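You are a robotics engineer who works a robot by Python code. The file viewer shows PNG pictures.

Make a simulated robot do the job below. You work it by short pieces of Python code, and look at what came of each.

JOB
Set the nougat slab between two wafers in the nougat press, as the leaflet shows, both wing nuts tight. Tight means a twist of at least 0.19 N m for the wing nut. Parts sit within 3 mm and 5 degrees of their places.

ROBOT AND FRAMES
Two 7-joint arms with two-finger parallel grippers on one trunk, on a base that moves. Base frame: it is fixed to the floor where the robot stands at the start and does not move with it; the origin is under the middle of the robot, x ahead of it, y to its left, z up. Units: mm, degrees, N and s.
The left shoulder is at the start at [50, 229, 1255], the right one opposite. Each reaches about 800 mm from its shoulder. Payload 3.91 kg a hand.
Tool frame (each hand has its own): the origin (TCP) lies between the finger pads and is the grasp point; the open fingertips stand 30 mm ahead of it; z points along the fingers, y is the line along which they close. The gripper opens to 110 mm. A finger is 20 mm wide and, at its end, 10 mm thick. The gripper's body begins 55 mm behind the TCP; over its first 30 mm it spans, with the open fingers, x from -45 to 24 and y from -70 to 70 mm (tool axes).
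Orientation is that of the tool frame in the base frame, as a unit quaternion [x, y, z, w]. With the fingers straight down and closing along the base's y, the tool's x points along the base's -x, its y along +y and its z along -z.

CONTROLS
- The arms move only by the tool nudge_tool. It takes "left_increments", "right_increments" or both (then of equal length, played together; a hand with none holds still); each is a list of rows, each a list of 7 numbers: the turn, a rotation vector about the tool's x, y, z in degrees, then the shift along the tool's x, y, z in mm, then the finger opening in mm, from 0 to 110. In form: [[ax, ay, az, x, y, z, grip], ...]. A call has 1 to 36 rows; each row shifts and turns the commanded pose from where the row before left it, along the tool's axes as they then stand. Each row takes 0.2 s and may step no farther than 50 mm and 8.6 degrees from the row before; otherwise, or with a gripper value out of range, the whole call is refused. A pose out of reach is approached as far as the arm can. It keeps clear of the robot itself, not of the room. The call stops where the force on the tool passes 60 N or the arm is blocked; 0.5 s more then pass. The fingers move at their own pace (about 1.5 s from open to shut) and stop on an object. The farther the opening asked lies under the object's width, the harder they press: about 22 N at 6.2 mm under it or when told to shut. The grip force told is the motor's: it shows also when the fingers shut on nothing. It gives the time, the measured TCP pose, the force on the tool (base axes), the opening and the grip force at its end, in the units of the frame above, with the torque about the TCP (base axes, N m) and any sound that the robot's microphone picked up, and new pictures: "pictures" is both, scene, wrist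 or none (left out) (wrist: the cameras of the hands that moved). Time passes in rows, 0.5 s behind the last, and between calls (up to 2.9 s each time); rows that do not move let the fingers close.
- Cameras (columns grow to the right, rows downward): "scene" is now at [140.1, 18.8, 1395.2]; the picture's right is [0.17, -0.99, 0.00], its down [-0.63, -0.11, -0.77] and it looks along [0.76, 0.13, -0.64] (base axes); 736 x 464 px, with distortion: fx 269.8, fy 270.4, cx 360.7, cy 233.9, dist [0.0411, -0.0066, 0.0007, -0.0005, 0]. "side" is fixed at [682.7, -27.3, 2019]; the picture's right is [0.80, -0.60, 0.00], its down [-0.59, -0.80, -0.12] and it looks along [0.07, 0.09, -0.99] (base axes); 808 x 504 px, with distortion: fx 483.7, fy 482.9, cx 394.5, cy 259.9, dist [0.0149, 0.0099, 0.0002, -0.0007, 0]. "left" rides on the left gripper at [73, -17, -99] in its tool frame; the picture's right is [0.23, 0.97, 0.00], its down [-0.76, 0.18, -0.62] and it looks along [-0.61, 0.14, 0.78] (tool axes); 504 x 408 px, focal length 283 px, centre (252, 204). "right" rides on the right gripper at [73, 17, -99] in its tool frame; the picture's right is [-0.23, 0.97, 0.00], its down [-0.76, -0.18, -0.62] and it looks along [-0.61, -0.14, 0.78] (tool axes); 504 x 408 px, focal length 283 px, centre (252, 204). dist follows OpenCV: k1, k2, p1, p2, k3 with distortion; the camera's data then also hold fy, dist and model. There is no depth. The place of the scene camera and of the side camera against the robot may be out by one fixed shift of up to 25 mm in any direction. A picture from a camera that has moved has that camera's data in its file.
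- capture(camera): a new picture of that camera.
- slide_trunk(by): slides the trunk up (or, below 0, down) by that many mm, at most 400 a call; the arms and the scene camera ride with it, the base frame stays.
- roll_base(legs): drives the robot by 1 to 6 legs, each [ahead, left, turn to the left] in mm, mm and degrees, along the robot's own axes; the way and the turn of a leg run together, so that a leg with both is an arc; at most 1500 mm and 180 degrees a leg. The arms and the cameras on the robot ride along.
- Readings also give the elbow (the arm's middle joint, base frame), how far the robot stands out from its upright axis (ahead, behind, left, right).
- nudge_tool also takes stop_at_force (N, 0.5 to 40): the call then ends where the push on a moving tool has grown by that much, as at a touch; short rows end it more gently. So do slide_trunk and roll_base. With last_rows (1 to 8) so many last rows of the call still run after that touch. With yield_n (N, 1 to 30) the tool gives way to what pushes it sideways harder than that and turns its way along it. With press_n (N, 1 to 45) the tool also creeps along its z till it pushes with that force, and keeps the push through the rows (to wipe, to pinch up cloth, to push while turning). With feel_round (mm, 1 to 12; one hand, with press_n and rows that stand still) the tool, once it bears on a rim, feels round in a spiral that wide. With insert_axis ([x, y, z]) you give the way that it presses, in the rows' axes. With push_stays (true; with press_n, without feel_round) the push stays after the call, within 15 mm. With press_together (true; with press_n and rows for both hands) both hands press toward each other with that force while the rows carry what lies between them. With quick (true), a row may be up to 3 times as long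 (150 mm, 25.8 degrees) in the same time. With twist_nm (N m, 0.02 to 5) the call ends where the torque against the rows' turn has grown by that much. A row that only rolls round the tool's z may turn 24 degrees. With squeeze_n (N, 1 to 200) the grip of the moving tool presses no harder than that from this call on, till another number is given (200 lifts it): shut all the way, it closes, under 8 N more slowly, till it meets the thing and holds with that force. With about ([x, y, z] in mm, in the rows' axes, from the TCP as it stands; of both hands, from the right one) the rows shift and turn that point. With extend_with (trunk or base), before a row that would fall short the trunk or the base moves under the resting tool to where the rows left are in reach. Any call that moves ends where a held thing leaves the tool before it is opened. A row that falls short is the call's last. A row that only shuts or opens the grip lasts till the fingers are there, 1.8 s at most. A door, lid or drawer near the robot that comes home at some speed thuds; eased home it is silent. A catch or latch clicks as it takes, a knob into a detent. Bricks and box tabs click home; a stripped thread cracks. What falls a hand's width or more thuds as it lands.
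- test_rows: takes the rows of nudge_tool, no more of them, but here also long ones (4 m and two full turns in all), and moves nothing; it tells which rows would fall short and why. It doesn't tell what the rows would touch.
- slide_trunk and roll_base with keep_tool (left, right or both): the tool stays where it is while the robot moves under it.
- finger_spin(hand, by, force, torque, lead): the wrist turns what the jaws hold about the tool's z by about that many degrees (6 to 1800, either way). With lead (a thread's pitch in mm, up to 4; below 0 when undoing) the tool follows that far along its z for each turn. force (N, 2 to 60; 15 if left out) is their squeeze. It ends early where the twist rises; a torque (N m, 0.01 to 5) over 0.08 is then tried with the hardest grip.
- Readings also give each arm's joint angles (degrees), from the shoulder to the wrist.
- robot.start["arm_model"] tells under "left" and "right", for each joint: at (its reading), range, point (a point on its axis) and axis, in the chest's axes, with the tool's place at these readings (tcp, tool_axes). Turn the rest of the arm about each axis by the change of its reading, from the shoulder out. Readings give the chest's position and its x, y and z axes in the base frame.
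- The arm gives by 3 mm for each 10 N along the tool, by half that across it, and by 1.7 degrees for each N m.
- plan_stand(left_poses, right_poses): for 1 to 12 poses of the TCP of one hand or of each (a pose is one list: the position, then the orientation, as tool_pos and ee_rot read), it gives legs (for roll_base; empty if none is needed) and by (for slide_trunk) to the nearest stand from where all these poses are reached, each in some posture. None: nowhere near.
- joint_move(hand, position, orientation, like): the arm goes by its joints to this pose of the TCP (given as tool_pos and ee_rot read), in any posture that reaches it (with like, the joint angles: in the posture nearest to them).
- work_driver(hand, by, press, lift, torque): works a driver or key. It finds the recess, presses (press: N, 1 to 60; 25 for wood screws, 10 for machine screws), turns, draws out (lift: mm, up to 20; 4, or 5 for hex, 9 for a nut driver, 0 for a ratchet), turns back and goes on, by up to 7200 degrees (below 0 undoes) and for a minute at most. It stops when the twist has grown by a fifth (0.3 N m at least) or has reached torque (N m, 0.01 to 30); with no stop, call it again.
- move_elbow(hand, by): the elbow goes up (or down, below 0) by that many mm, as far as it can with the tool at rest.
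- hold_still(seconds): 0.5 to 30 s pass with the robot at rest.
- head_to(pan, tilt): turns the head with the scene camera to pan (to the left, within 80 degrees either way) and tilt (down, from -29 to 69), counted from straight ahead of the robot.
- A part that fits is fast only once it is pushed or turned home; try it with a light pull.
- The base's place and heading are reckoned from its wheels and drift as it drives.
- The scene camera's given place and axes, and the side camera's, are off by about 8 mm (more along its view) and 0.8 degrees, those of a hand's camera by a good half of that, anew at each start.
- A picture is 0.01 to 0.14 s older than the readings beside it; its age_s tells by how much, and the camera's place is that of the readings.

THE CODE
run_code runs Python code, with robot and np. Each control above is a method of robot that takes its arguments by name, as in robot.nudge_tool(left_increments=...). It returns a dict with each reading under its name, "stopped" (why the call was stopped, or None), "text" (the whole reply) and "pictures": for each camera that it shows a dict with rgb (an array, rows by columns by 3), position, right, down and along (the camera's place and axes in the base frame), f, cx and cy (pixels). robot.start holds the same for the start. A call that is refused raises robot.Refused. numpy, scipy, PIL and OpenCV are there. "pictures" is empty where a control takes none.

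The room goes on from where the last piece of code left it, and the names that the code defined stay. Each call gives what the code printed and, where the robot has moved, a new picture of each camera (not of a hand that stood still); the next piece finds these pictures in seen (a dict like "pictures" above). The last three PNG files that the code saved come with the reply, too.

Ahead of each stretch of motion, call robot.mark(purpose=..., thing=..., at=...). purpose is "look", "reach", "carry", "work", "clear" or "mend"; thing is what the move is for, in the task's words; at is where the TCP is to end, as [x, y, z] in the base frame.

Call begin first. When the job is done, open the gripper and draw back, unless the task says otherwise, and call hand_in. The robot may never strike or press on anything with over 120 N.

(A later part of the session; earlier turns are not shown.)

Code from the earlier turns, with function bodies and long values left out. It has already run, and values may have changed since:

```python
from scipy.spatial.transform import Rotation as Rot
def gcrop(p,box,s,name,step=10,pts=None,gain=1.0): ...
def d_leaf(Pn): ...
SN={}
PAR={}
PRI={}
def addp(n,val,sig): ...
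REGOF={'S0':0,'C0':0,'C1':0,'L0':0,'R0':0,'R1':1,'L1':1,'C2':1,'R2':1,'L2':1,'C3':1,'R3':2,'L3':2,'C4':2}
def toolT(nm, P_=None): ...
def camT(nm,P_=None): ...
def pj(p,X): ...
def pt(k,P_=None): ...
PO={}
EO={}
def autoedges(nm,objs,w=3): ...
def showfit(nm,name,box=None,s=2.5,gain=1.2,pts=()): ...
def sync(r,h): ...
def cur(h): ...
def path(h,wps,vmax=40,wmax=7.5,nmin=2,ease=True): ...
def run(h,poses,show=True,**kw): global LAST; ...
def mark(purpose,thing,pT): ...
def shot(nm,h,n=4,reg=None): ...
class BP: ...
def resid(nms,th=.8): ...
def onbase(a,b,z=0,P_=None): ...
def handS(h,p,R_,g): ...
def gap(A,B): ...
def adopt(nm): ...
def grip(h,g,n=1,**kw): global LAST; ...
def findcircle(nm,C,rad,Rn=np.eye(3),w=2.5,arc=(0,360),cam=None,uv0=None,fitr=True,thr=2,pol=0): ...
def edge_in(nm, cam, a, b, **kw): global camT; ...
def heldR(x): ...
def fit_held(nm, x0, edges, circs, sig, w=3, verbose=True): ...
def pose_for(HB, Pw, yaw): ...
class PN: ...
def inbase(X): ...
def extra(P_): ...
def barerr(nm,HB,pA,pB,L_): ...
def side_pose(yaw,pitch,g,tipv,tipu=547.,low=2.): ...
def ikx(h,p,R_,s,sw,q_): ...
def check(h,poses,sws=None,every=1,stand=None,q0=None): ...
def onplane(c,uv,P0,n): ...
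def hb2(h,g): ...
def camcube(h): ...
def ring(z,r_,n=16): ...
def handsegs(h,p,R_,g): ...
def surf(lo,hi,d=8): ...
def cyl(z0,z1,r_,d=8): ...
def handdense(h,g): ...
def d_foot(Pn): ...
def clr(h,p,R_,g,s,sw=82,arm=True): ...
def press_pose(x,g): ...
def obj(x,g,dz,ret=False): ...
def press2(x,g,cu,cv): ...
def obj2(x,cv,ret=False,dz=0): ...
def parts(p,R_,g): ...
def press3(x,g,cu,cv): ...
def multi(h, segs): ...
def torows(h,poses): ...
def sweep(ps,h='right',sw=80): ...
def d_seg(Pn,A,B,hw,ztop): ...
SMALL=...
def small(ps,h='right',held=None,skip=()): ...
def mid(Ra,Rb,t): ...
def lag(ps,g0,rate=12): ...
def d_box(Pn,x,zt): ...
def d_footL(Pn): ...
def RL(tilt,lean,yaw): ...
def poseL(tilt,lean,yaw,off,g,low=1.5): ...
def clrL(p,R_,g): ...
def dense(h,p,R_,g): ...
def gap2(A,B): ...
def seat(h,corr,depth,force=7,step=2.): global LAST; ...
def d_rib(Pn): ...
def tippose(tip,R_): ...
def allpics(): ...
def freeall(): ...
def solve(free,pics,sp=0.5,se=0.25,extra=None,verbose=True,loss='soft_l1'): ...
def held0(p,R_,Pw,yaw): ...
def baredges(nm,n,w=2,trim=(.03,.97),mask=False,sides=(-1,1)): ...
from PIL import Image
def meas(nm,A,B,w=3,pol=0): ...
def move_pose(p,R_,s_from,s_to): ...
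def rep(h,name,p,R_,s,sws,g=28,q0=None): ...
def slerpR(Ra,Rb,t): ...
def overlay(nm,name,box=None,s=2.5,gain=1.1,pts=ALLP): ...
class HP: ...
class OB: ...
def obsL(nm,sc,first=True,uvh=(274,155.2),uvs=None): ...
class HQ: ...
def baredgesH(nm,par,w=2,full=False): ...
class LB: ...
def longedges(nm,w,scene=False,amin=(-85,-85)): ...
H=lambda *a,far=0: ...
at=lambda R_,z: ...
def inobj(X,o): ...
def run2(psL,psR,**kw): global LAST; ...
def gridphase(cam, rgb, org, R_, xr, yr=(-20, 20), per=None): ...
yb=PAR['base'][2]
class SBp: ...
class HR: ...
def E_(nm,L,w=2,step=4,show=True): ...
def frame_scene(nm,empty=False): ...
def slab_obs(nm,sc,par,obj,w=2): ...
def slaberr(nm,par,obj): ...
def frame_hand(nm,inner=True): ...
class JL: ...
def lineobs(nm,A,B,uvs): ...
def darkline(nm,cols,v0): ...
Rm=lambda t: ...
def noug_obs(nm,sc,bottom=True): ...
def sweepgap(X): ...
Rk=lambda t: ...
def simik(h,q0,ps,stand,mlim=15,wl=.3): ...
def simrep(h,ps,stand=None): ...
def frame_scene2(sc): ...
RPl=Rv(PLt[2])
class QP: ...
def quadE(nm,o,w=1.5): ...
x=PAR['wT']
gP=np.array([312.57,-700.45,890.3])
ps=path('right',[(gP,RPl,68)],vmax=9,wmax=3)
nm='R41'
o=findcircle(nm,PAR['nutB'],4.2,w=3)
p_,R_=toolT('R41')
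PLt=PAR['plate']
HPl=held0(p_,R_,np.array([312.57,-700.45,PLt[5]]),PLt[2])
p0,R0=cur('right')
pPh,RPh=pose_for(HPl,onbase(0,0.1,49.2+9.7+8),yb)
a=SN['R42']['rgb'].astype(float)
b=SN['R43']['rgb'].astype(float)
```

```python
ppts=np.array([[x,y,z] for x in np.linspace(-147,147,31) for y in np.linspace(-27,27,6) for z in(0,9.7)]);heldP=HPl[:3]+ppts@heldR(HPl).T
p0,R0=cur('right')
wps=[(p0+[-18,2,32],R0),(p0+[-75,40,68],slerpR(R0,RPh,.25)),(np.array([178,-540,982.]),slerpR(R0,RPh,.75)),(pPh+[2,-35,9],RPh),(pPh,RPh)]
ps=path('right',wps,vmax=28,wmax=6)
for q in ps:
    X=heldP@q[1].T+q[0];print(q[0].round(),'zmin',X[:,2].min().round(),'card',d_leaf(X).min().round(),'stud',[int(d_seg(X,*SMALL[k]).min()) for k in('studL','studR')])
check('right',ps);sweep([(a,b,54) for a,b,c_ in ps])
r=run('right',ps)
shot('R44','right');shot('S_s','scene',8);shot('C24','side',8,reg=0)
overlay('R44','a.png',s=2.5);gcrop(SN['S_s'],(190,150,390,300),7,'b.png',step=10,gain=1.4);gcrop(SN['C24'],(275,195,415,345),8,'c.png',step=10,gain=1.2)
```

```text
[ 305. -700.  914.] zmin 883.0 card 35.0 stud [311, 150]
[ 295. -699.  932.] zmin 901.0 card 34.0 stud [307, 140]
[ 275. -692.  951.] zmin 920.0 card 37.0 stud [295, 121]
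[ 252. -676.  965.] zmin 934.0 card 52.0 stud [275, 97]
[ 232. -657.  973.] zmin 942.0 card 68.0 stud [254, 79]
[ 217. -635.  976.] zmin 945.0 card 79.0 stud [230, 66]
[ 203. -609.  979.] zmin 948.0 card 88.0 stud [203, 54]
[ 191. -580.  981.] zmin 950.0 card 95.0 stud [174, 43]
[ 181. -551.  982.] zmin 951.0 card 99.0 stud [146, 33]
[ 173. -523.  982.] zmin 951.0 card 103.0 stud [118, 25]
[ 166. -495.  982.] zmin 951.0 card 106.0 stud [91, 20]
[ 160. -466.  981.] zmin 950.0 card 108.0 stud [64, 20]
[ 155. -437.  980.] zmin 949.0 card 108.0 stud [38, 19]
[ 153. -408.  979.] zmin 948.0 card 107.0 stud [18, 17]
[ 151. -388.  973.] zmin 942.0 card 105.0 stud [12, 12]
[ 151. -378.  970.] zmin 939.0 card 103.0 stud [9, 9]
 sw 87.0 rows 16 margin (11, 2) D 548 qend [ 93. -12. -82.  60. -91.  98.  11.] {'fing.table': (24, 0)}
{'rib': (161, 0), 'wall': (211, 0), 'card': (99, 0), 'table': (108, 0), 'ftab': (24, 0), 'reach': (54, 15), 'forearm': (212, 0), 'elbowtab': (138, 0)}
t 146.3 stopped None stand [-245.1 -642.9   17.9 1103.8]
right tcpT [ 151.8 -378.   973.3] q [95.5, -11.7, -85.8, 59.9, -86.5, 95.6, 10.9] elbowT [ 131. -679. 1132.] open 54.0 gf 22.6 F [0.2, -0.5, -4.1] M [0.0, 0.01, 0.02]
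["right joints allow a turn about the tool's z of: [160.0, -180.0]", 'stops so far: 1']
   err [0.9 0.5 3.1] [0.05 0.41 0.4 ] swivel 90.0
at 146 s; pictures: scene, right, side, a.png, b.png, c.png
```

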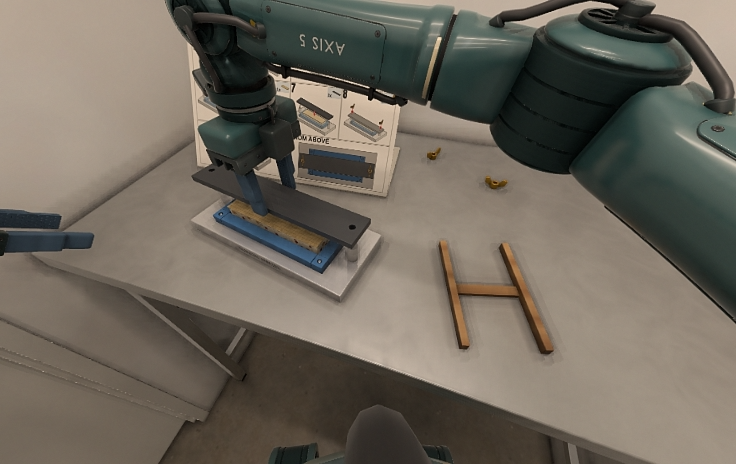

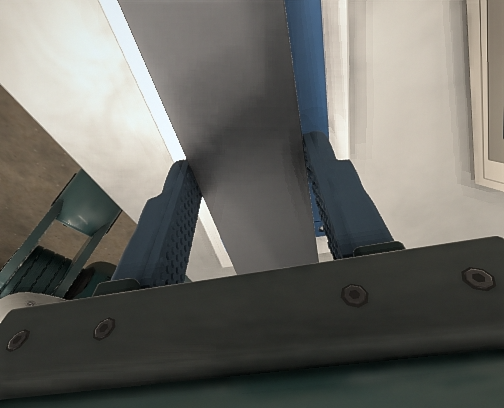

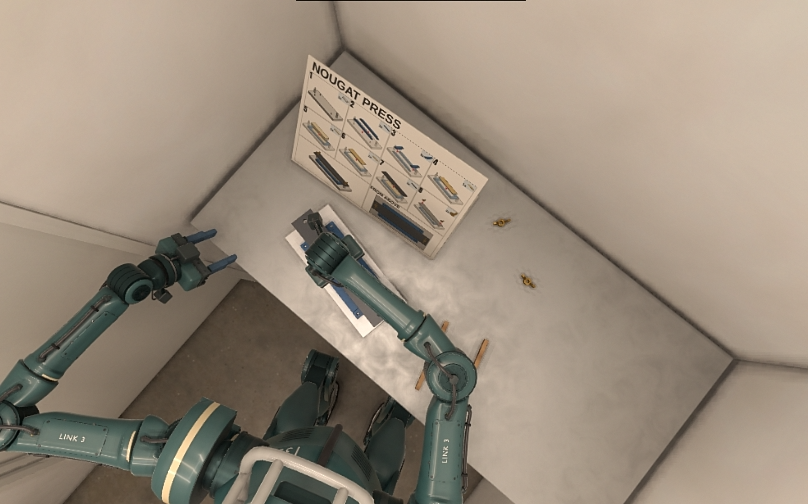

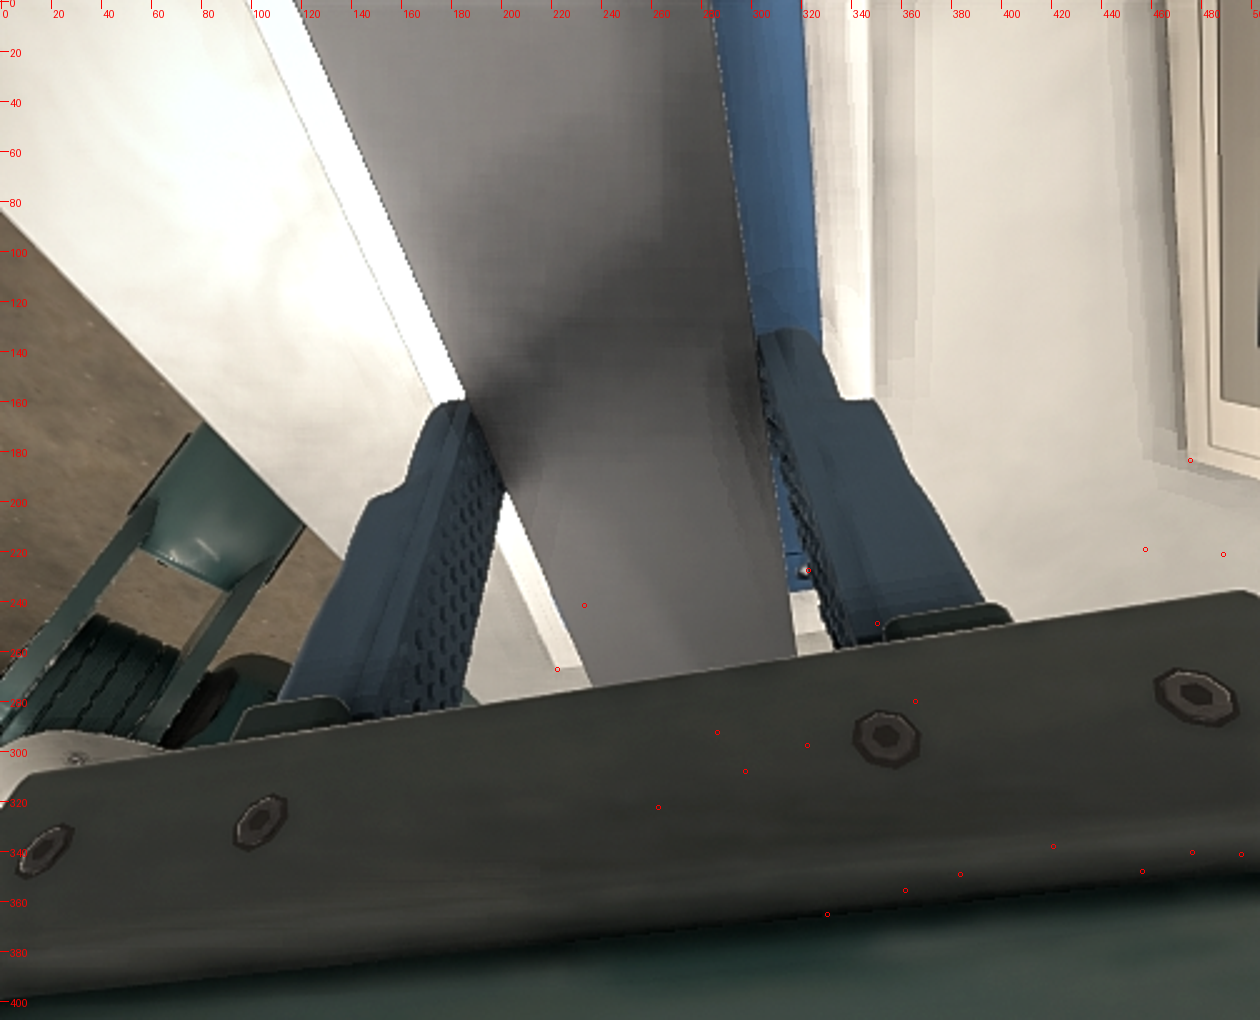

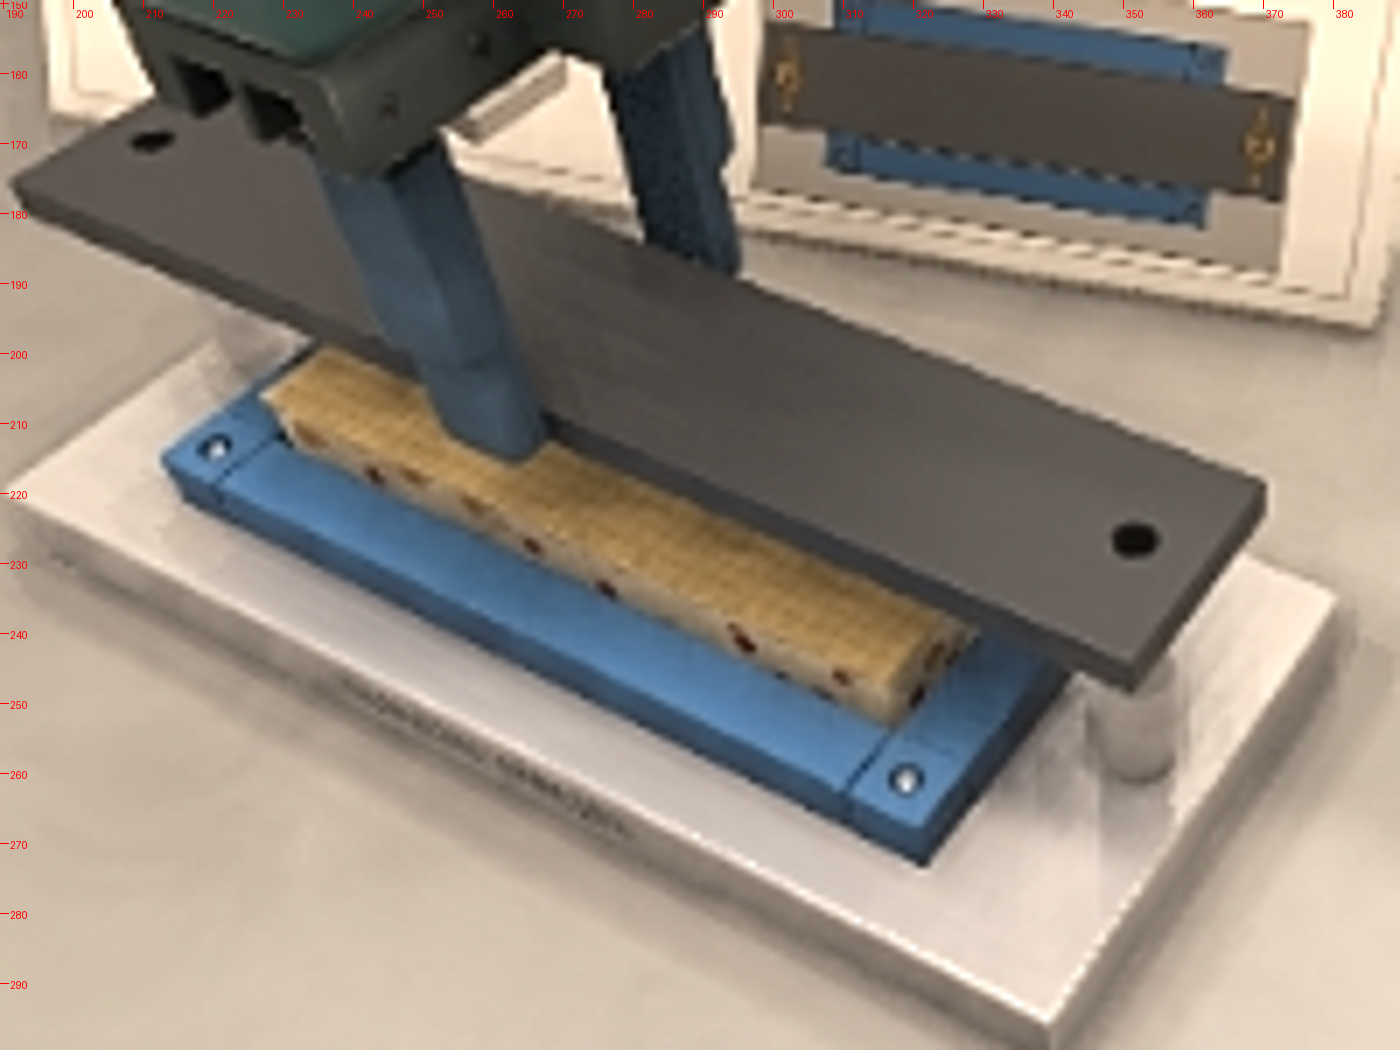

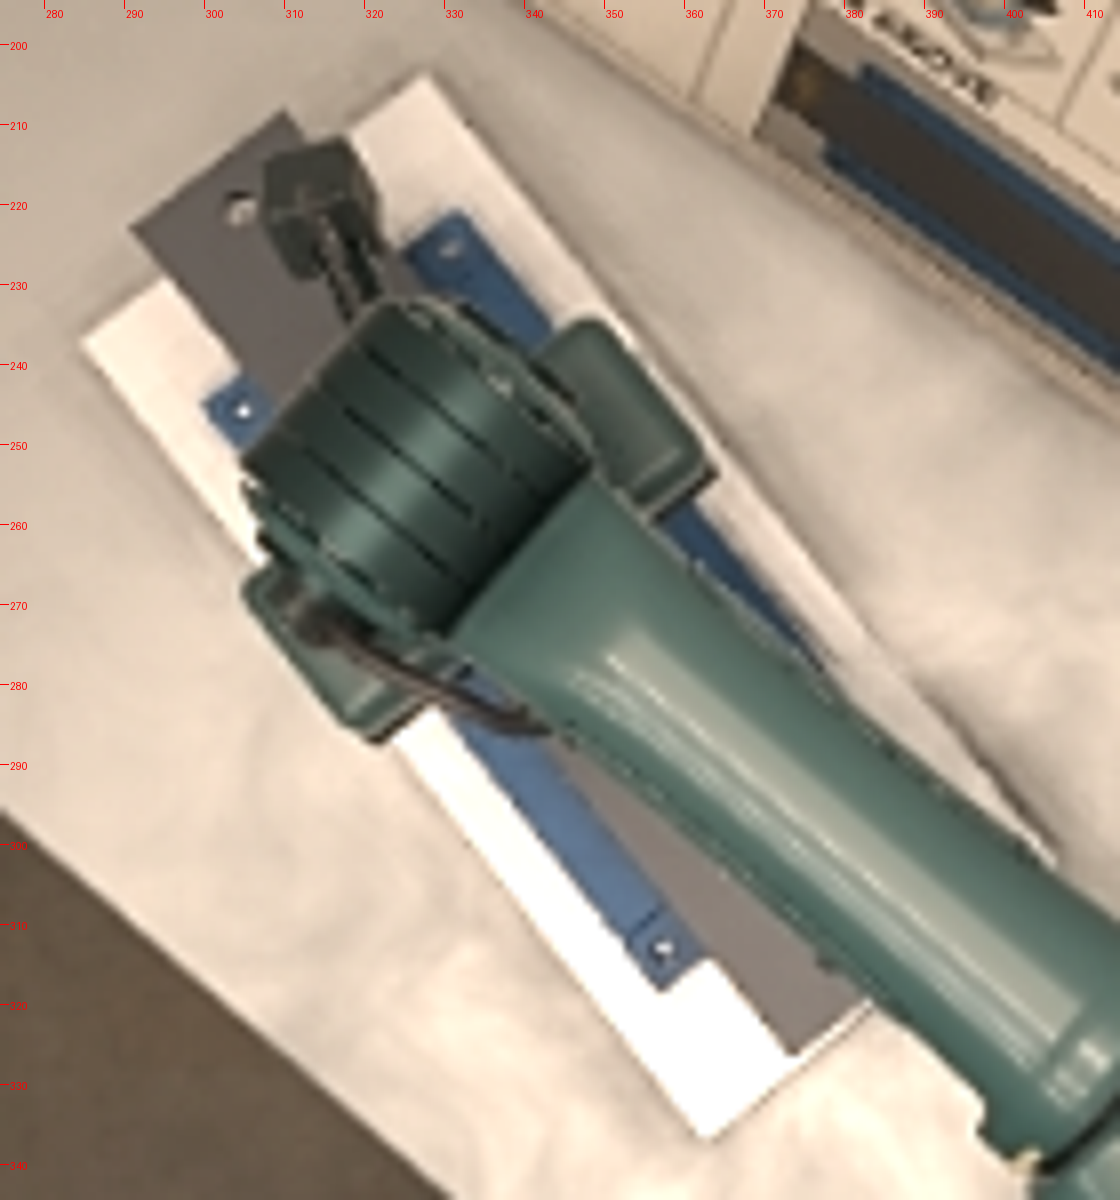

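```python
addp('hP',HPl,[.6,.15,.4,.2,.6,.3]);HOLE=132.2
def plate_obs(nm,sc,sd,uvs=None,first=True):
    H=lambda *a:HR(nm,'hP','plate',*a);fx=HOLE/(PAR['plate'][3]/2);w=2.5 if first else 1.5
    EO[nm]=E_(nm,[(H(-.15,-1),H(-.45,-1)),(H(.45,1),H(.1,1)),(H(-.25,1),H(-.48,1))],w,5)+E_(nm,[(LB(1,-60,1,1),LB(1,-5,1,1))],3 if first else 2,5)
    EO[sc]=E_(sc,[(H(-.2,1),H(-.97,1)),(H(-1,-.9,9.7),H(-1,.9,9.7)),(H(-.1,-1,9.7),H(-.97,-1,9.7)),(H(.97,-1,9.7),H(.35,-1,9.7)),(H(1,-.9),H(1,.1))],w*.7,3)+frame_scene2(sc)
    for k,u0 in zip([H(fx,0),H(-fx,0)],uvs or [None,None]):
        o=findcircle(sc,pt(k),5,uv0=u0,w=1.2);PO[sc][k]=o[0]
    EO[sd]=E_(sd,[(H(1,-.9),H(1,.9)),(H(.97,-1),H(.65,-1)),(H(-.5,-1),H(-.97,-1)),(H(-1,-.9),H(-1,-.1)),(LB(0,25,-1,1),LB(0,100,-1,1)),(SBp(0,-45,-1,1),SBp(0,-32,-1,1)),(LB(1,-105,1,1),LB(1,-70,1,1)),(OB(-145,64.28,0),OB(-20,64.28,0)),(OB(-145,-64.28,0),OB(-70,-64.28,0)),(OB(-149.05,-62,0),OB(-149.05,-35,0)),(OB(-149.05,62,0),OB(-149.05,38,0))],1.5,3)
def plateerr(nm):
    fx=HOLE/(PAR['plate'][3]/2);print('left hole',inbase(pt(HR(nm,'hP','plate',fx,0))).round(2),'right hole',inbase(pt(HR(nm,'hP','plate',-fx,0))).round(2))
nm,sc,sd='R44','S_s','C24';PO[nm]={'NR':(222,266.5),PN(1,1,1):(321.5,227.5)};PO[sc]={};PO[sd]={}
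for it in range(3):
    plate_obs(nm,sc,sd,[(211,169.3),(351.6,226.5)],it==0)
    solve(['n_'+nm,'n_'+sc,'n_'+sd,'hP'],[nm,sc,sd],sp=.3,verbose=['n_'+nm,'n_'+sc,'n_'+sd,'hP'] if it==2 else [])
resid([nm,sc,sd],.2);plateerr(nm)
c=camT('S_r');print('studs in S_r',pj(c,np.array([pt(PN(-1,0,2)),pt(PN(1,0,2))])))
gcrop(SN['S_r'],(335,222,370,270),20,'a.png',step=5,pts=pj(c,np.array([onbase(132.64+r_*np.cos(t),r_*np.sin(t),z) for r_,z in((3,49.25),(9,29.45),(9,0)) for t in np.linspace(0,6.28,13)])))
c=camT('L11');gcrop(SN['L11'],(285,90,335,185),11,'b.png',step=10,pts=pj(c,np.array([onbase(-132.64+r_*np.cos(t),r_*np.sin(t),z) for r_,z in((3,49.25),(9,29.45),(9,0)) for t in np.linspace(0,6.28,13)])))
```

```text
R44 [11, 19, 7]
R44 [19]
S_s [23, 10, 26, 15, 6]
C24 [8, 7, 11, 4, 11, 0, 5, 13, 11, 4, 4]
R44 [11, 17, 7]
R44 [19]
S_s [23, 10, 26, 15, 6]
C24 [8, 7, 11, 4, 11, 0, 5, 12, 11, 4, 4]
R44 [11, 23, 7]
R44 [19]
S_s [23, 10, 26, 15, 6]
C24 [8, 7, 11, 4, 11, 0, 5, 12, 11, 4, 4]
cost 49.3 n 342
n_R44 [ 0.25 -0.04  0.37 -0.02 -0.02  0.02] +- [0.14 0.47 0.5  0.06 0.06 0.06]
n_S_s [-0.02  0.24 -0.43  0.06 -0.07 -0.02] +- [0.36 0.4  0.6  0.06 0.06 0.05]
n_C24 [ 0.12  0.2   0.17 -0.   -0.    0.  ] +- [0.27 0.48 0.7  0.02 0.01 0.05]
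hP [-1.13  0.13 21.79  0.11  0.16  0.17] +- [0.37 0.05 0.23 0.05 0.07 0.3 ]
R44 {'NR': [-0.0, 0.6], PN(1, 1, 1): [0.8, -0.2]} [-0.17, 0.01, 0.52, 0.02]
S_s {HR(np.float64(0.898787327884556), 0, 0): [-0.0, -0.3], HR(np.float64(-0.898787327884556), 0, 0): [0.1, -0.2]} [-0.39, 0.02, -0.16, -0.14, -0.07, 0.03, 0.1, 0.15, 0.37, -0.39]
C24 {} [-0.09, -0.14, 0.18, 0.35, -0.15, 0.0, -0.05, 0.14, -0.1, -0.05]
left hole [-132.26   -0.94   68.79] right hole [132.13   0.63  69.19]
studs in S_r [[215.96 178.08]
 [352.1  236.08]]
at 146 s; pictures: a.png, b.png
```

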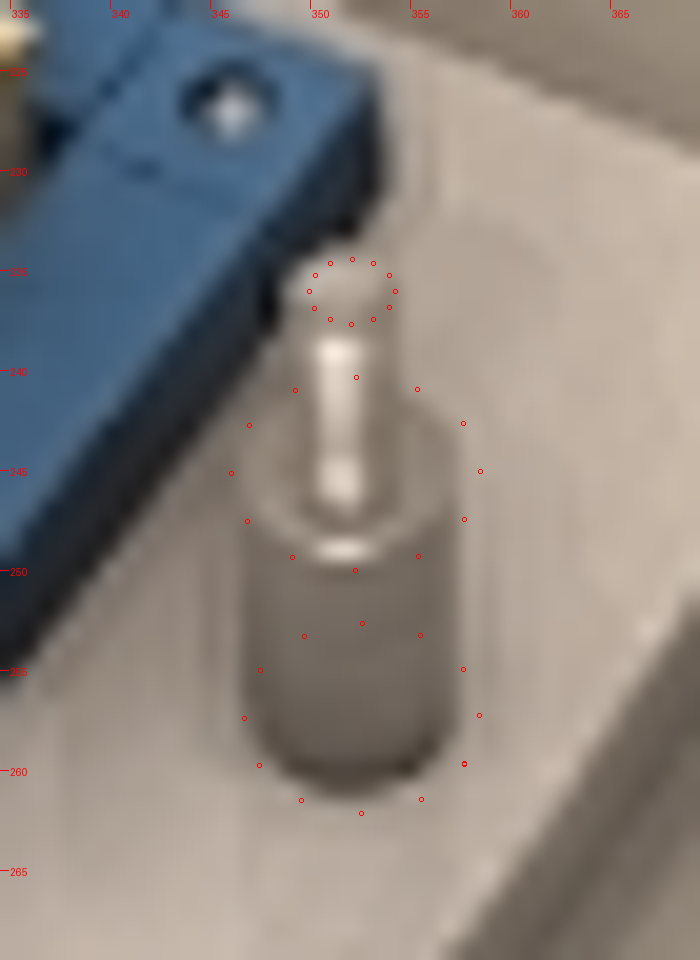

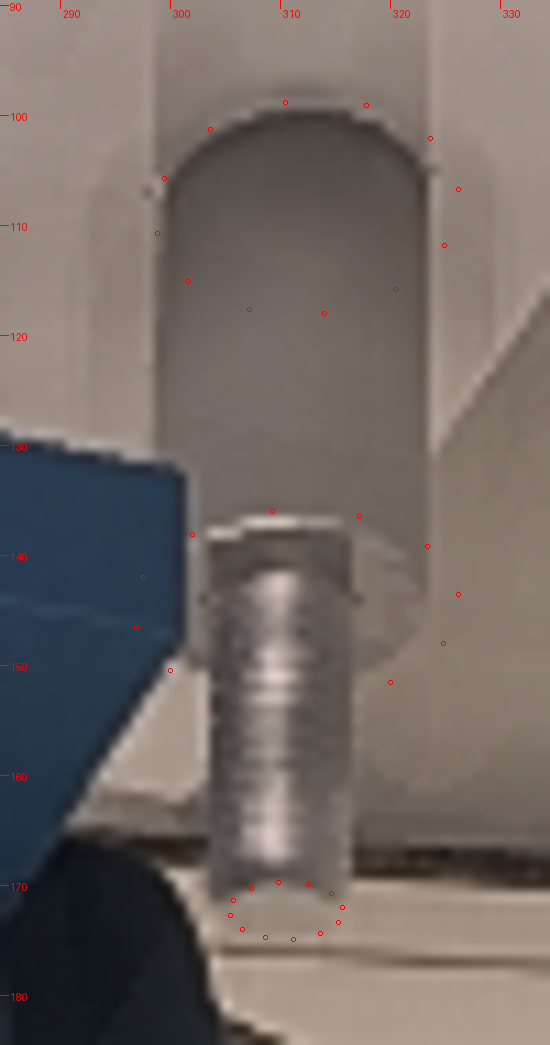

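```python
adopt('R44')
pS,RS=pose_for(PAR['hP'],onbase(0,0.1,49.2+9.7+2),yb);p0,R0=cur('right');print(pS-p0,np.degrees(Rot.from_matrix(RS@R0.T).as_rotvec()))
r=run('right',[(pS+[0,0,4.5],RS,0),(pS+[0,0,1.5],RS,0),(pS,RS,0)])
shot('R45','right');shot('S_t','scene',8);shot('C25','side',8,reg=0)
nm,sc,sd='R45','S_t','C25';PO[nm]={};PO[sc]={};PO[sd]={}
for it in range(3):
    plate_obs(nm,sc,sd,None,it==0)
    solve(['n_'+nm,'n_'+sc,'n_'+sd,'hP','n_R44','n_S_s','n_C24'],[nm,sc,sd,'R44','S_s','C24'],sp=.3,verbose=['n_'+nm,'n_'+sc,'n_'+sd,'hP'] if it==2 else [])
resid([nm,sc,sd],.2);plateerr(nm)
showfit(sc,'b.png',(185,150,390,300),7,1.4);showfit(sd,'c.png',(275,195,415,345),8);showfit(nm,'a.png',(80,0,380,290),4)
```

```text
adopt shift [-0.1   0.85  2.66] [0.02 0.35 0.45]
[ 0.05 -0.11 -8.09] [-0.02 -0.52 -0.34]
t 147.1 stopped None stand [-245.  -642.8   17.9 1103.8]
right tcpT [ 151.6 -378.6  963.2] q [94.8, -11.4, -86.4, 60.6, -87.2, 94.6, 11.7] elbowT [ 134. -677. 1127.] open 54.0 gf 22.3 F [-0.6, 0.2, -4.3] M [0.01, 0.01, -0.02]
["right joints allow a turn about the tool's z of: [160.0, -180.0]", 'stops so far: 1']
   err [ 0.7 -0.9 -1.5] [ 0.13  0.23 -0.19] swivel 90.0
R45 [11, 19, 8]
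R45 [20]
S_t [22, 10, 24, 15, 6]
C25 [8, 7, 10, 4, 11, 0, 5, 12, 11, 4, 4]
R45 [11, 21, 8]
R45 [20]
S_t [22, 10, 24, 15, 6]
C25 [8, 7, 10, 4, 11, 0, 5, 12, 11, 4, 4]
R45 [11, 21, 8]
R45 [20]
S_t [22, 10, 24, 15, 6]
C25 [8, 7, 10, 4, 11, 0, 5, 12, 11, 4, 4]
cost 107.9 n 670
n_R45 [ 0.53  0.14  0.53  0.   -0.03 -0.01] +- [0.21 0.72 0.97 0.06 0.07 0.06]
n_S_t [ 0.11  0.55  0.12 -0.04  0.   -0.04] +- [0.3  0.36 0.45 0.04 0.04 0.05]
n_C25 [ 0.03  0.31  0.3  -0.02 -0.01 -0.01] +- [0.28 0.45 0.75 0.02 0.01 0.05]
hP [-0.7   0.16 21.68  0.09  0.19  0.34] +- [0.28 0.04 0.18 0.04 0.07 0.32]
R45 {} [-0.19, 0.05, 0.53, -0.03]
S_t {HR(np.float64(0.898787327884556), 0, 0): [0.5, 0.1], HR(np.float64(-0.898787327884556), 0, 0): [0.2, 0.3]} [0.04, 0.38, 0.0, -0.06, 0.47, -0.08, 0.03, 0.11, 0.12, -0.53]
C25 {} [0.12, -0.24, 0.07, 0.34, -0.14, 0.0, -0.02, 0.17, -0.13, -0.02]
left hole [-132.18    1.71   59.63] right hole [132.22   0.79  59.08]
at 147 s; pictures: scene, right, side, b.png, c.png, a.png
```

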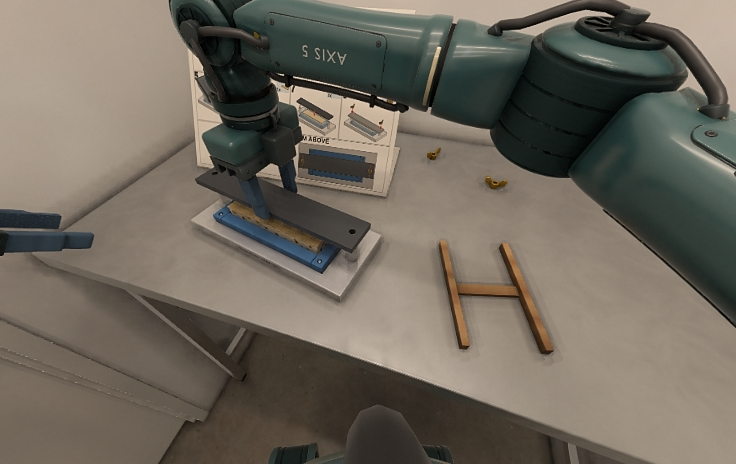

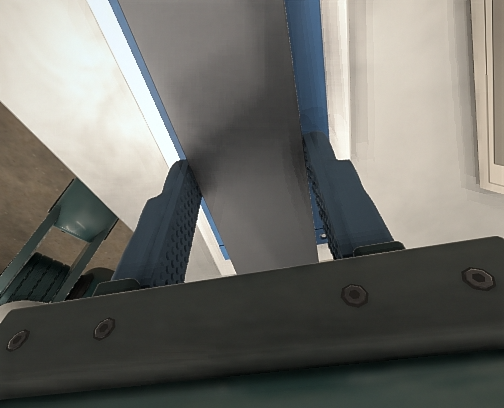

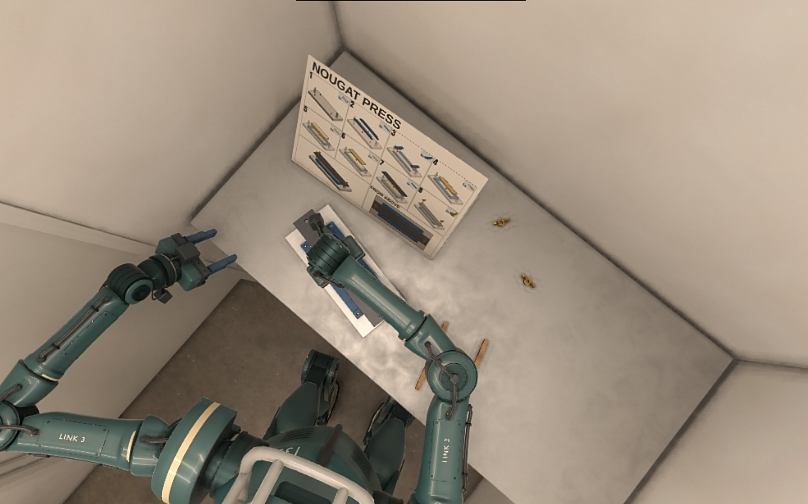

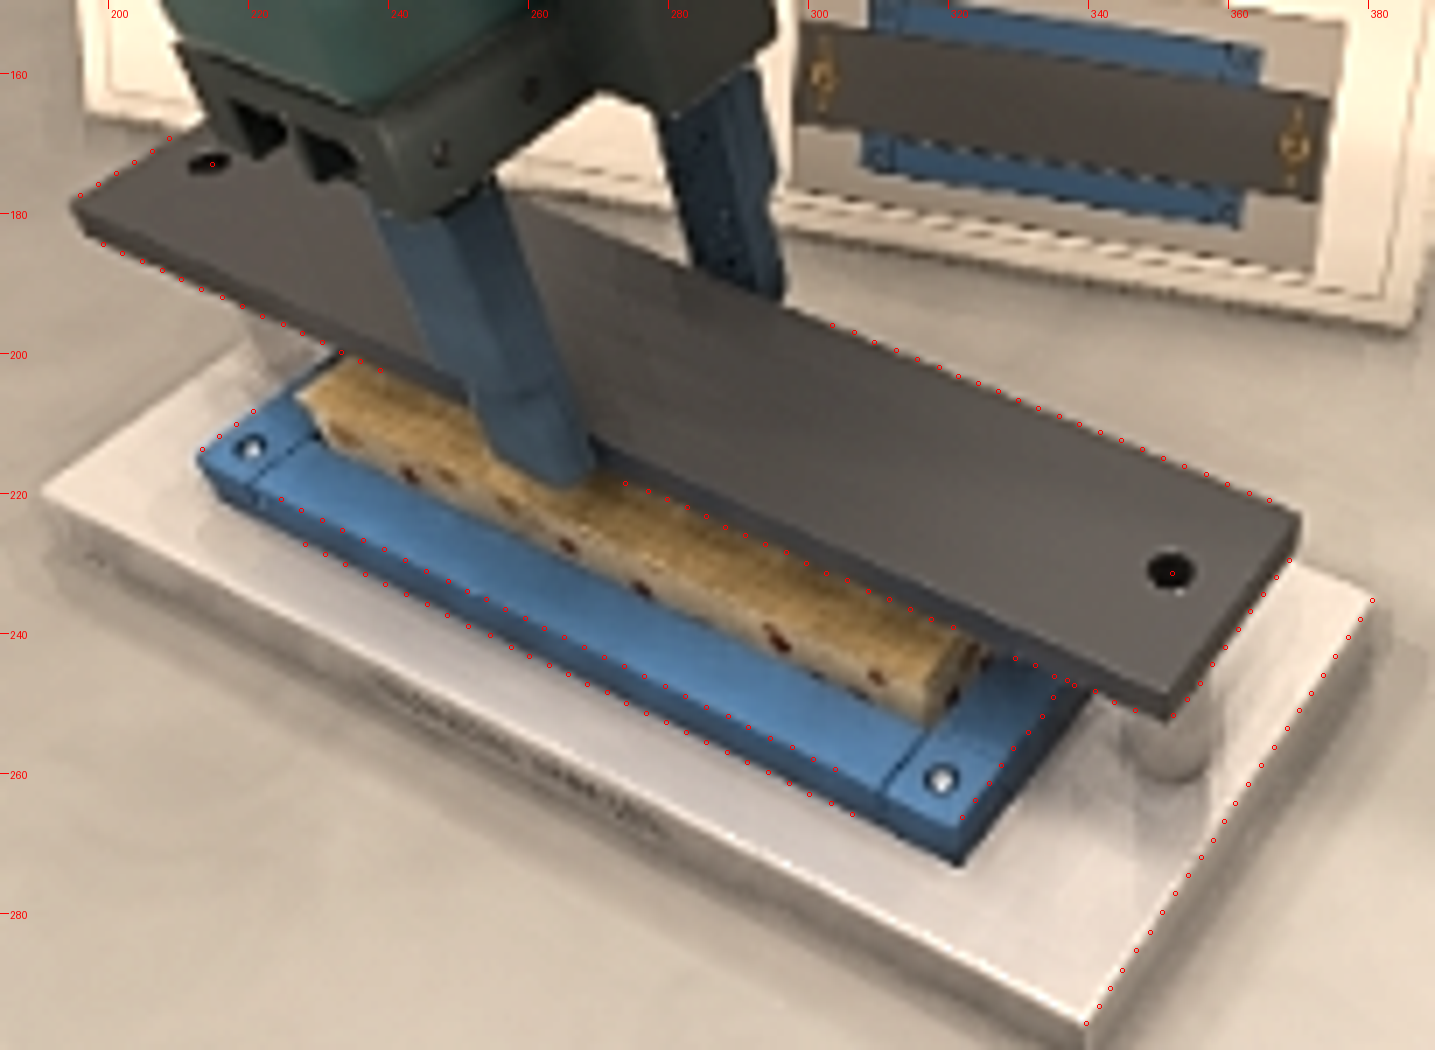

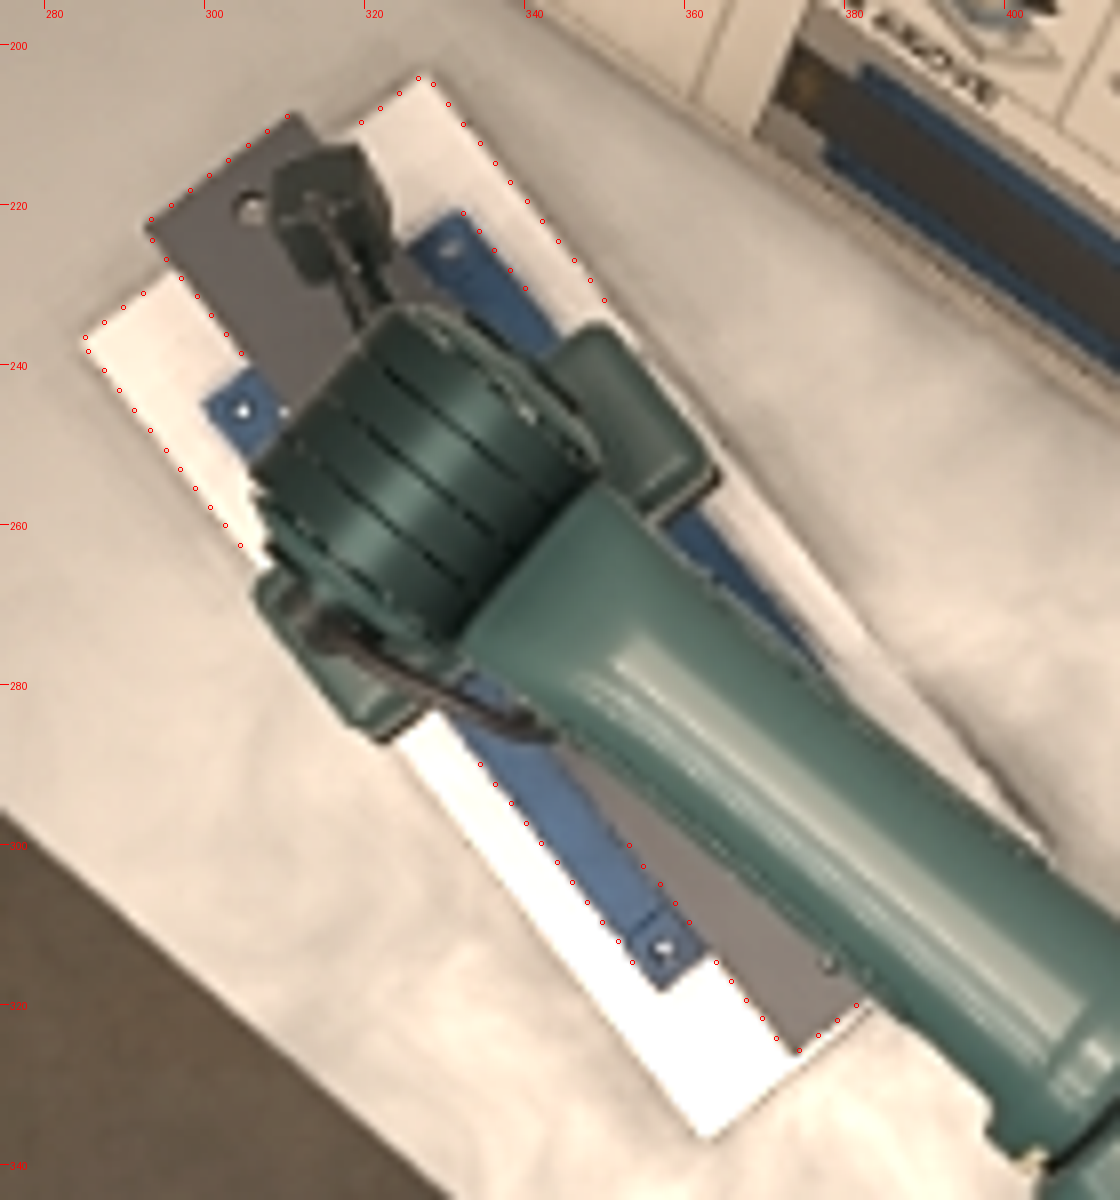

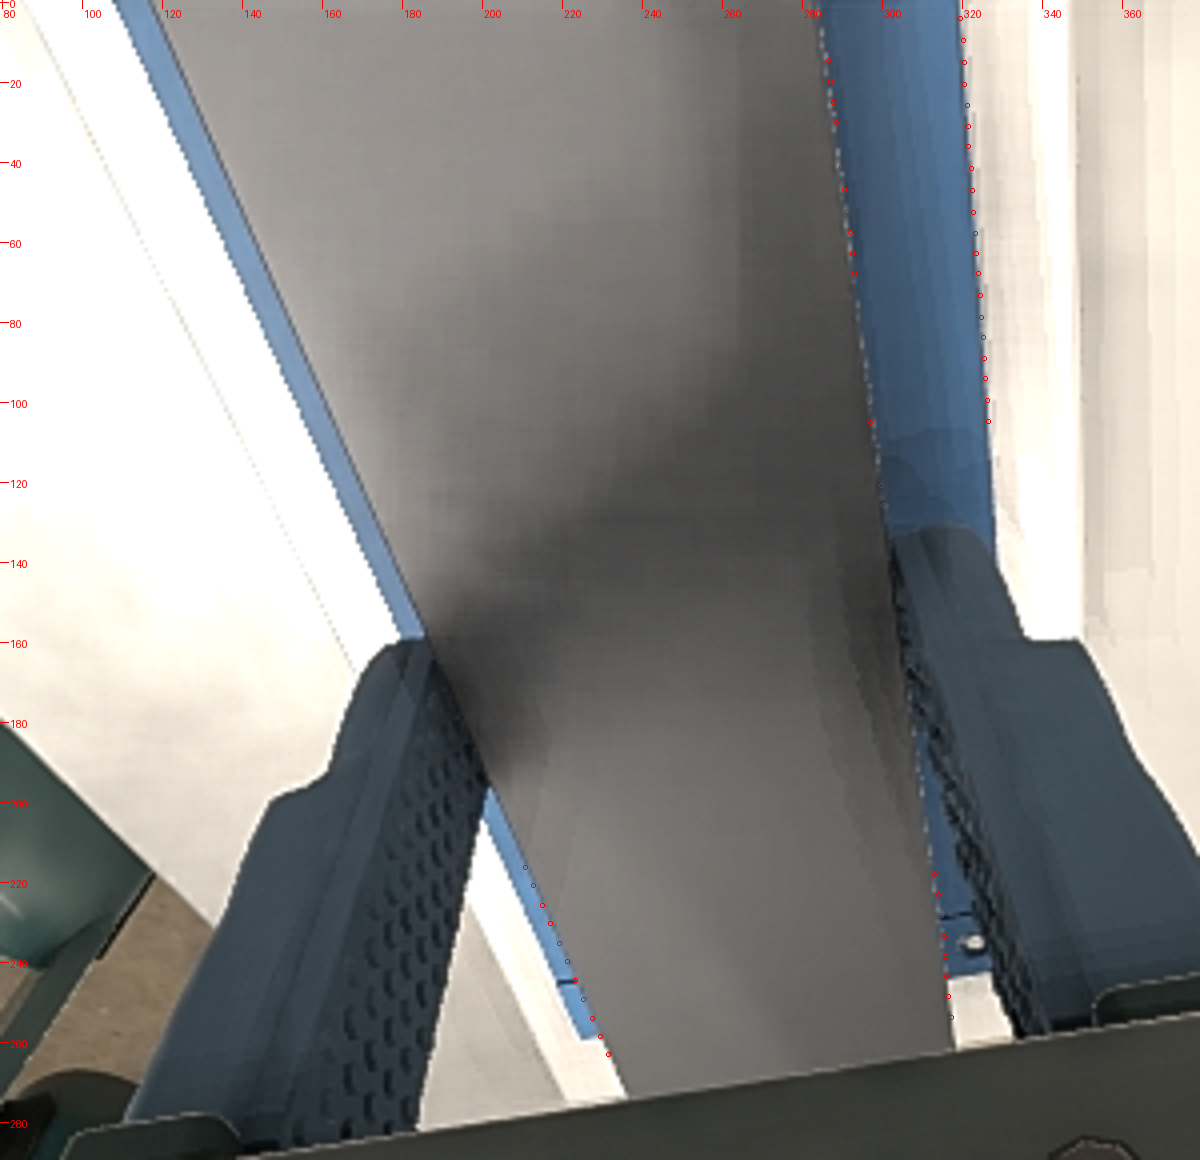

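```python
PO[nm]={PN(1,1,1):(323,234.6)}
jl=darkline(nm,[221,317,320],[244.8,228.3,227.9]);print(np.round(jl,2))
for it in range(2):
    plate_obs(nm,sc,sd,None,False);EO[nm]+=[lineobs(nm,JL(-50),JL(50),jl)]+E_(nm,[(LB(0,60,-1,1),LB(0,88,-1,1)),(HR(nm,'hP','plate',.45,-1),HR(nm,'hP','plate',.1,-1)),(OB(108,-46,15.35),OB(108,-41.5,15.35)),(OB(108,29,15.35),OB(108,37,15.35))],2,3)
    solve(['n_'+nm,'n_'+sc,'n_'+sd,'hP','n_R44','n_S_s','n_C24'],[nm,sc,sd,'R44','S_s','C24'],sp=.3,verbose=['n_'+nm,'n_'+sc,'hP'] if it==1 else [])
resid([nm,sc,sd],.2);plateerr(nm)
```

```text
[[221.   245.  ]
 [317.   228.87]
 [320.   228.02]]
R45 [11, 21, 8]
R45 [20]
S_t [22, 10, 24, 15, 6]
C25 [8, 7, 10, 4, 11, 0, 5, 12, 11, 4, 4]
R45 [9, 33, 0, 3]
R45 [11, 22, 8]
R45 [20]
S_t [22, 10, 24, 15, 6]
C25 [8, 7, 10, 4, 11, 0, 5, 12, 11, 4, 4]
R45 [9, 33, 0, 3]
cost 115.2 n 721
n_R45 [ 0.53  0.15  0.54  0.   -0.03 -0.01] +- [0.11 0.31 0.26 0.06 0.07 0.06]
n_S_t [ 0.12  0.64  0.14 -0.05  0.01 -0.04] +- [0.3  0.36 0.45 0.04 0.04 0.05]
hP [-0.65  0.17 21.72  0.1   0.18  0.28] +- [0.28 0.04 0.14 0.03 0.06 0.31]
R45 {PN(1, 1, 1): [0.8, 0.7]} [-0.27, 0.02, 0.53, -0.03, -0.14, 0.06, 0.23, -0.03]
S_t {HR(np.float64(0.898787327884556), 0, 0): [0.5, 0.1], HR(np.float64(-0.898787327884556), 0, 0): [0.2, 0.3]} [0.04, 0.34, 0.02, -0.04, 0.46, -0.08, 0.03, 0.11, 0.12, -0.53]
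C25 {} [0.1, -0.24, 0.08, 0.32, -0.14, 0.0, -0.02, 0.17, -0.13, -0.0]
left hole [-132.25    1.74   59.57] right hole [132.15   0.78  59.06]
at 147 s; pictures: none, as the robot has not moved
```

```python
adopt('R45')
pS,RS=pose_for(PAR['hP'],onbase(0,0.35,59.5),yb-.06);p0,R0=cur('right');print(pS-p0,np.degrees(Rot.from_matrix(RS@R0.T).as_rotvec()))
ps=[(pS+[0,0,-z],RS,0) for z in (-.3,0,1.5,3.5,6,10,14,17,19,20.3,21.3,22)]
r=run('right',ps,stop_at_force=7)
shot('R46','right');shot('S_u','scene',8);shot('C26','side',8,reg=0)
gcrop(SN['S_u'],(185,150,390,300),7,'b.png',step=10,gain=1.4)
```

```text
adopt shift [ 1.07 -0.69 -1.65] [ 0.12  0.14 -0.21]
[-1.    0.19  0.18] [-0.16 -0.26  0.15]
t 149.9 stopped None stand [-245.2 -643.    17.9 1103.9]
right tcpT [ 150.7 -377.8  944.1] q [93.1, -11.5, -88.2, 61.4, -88.6, 93.0, 12.4] elbowT [ 131. -678. 1121.] open 54.0 gf 22.2 F [0.6, -0.8, -0.4] M [-0.02, 0.0, -0.03]
["right joints allow a turn about the tool's z of: [160.0, -180.0]", 'stops so far: 1']
   err [-0.2  0.4  2.8] [-0.32 -0.38 -0.21] swivel 91.0
at 150 s; pictures: scene, right, side, b.png
```

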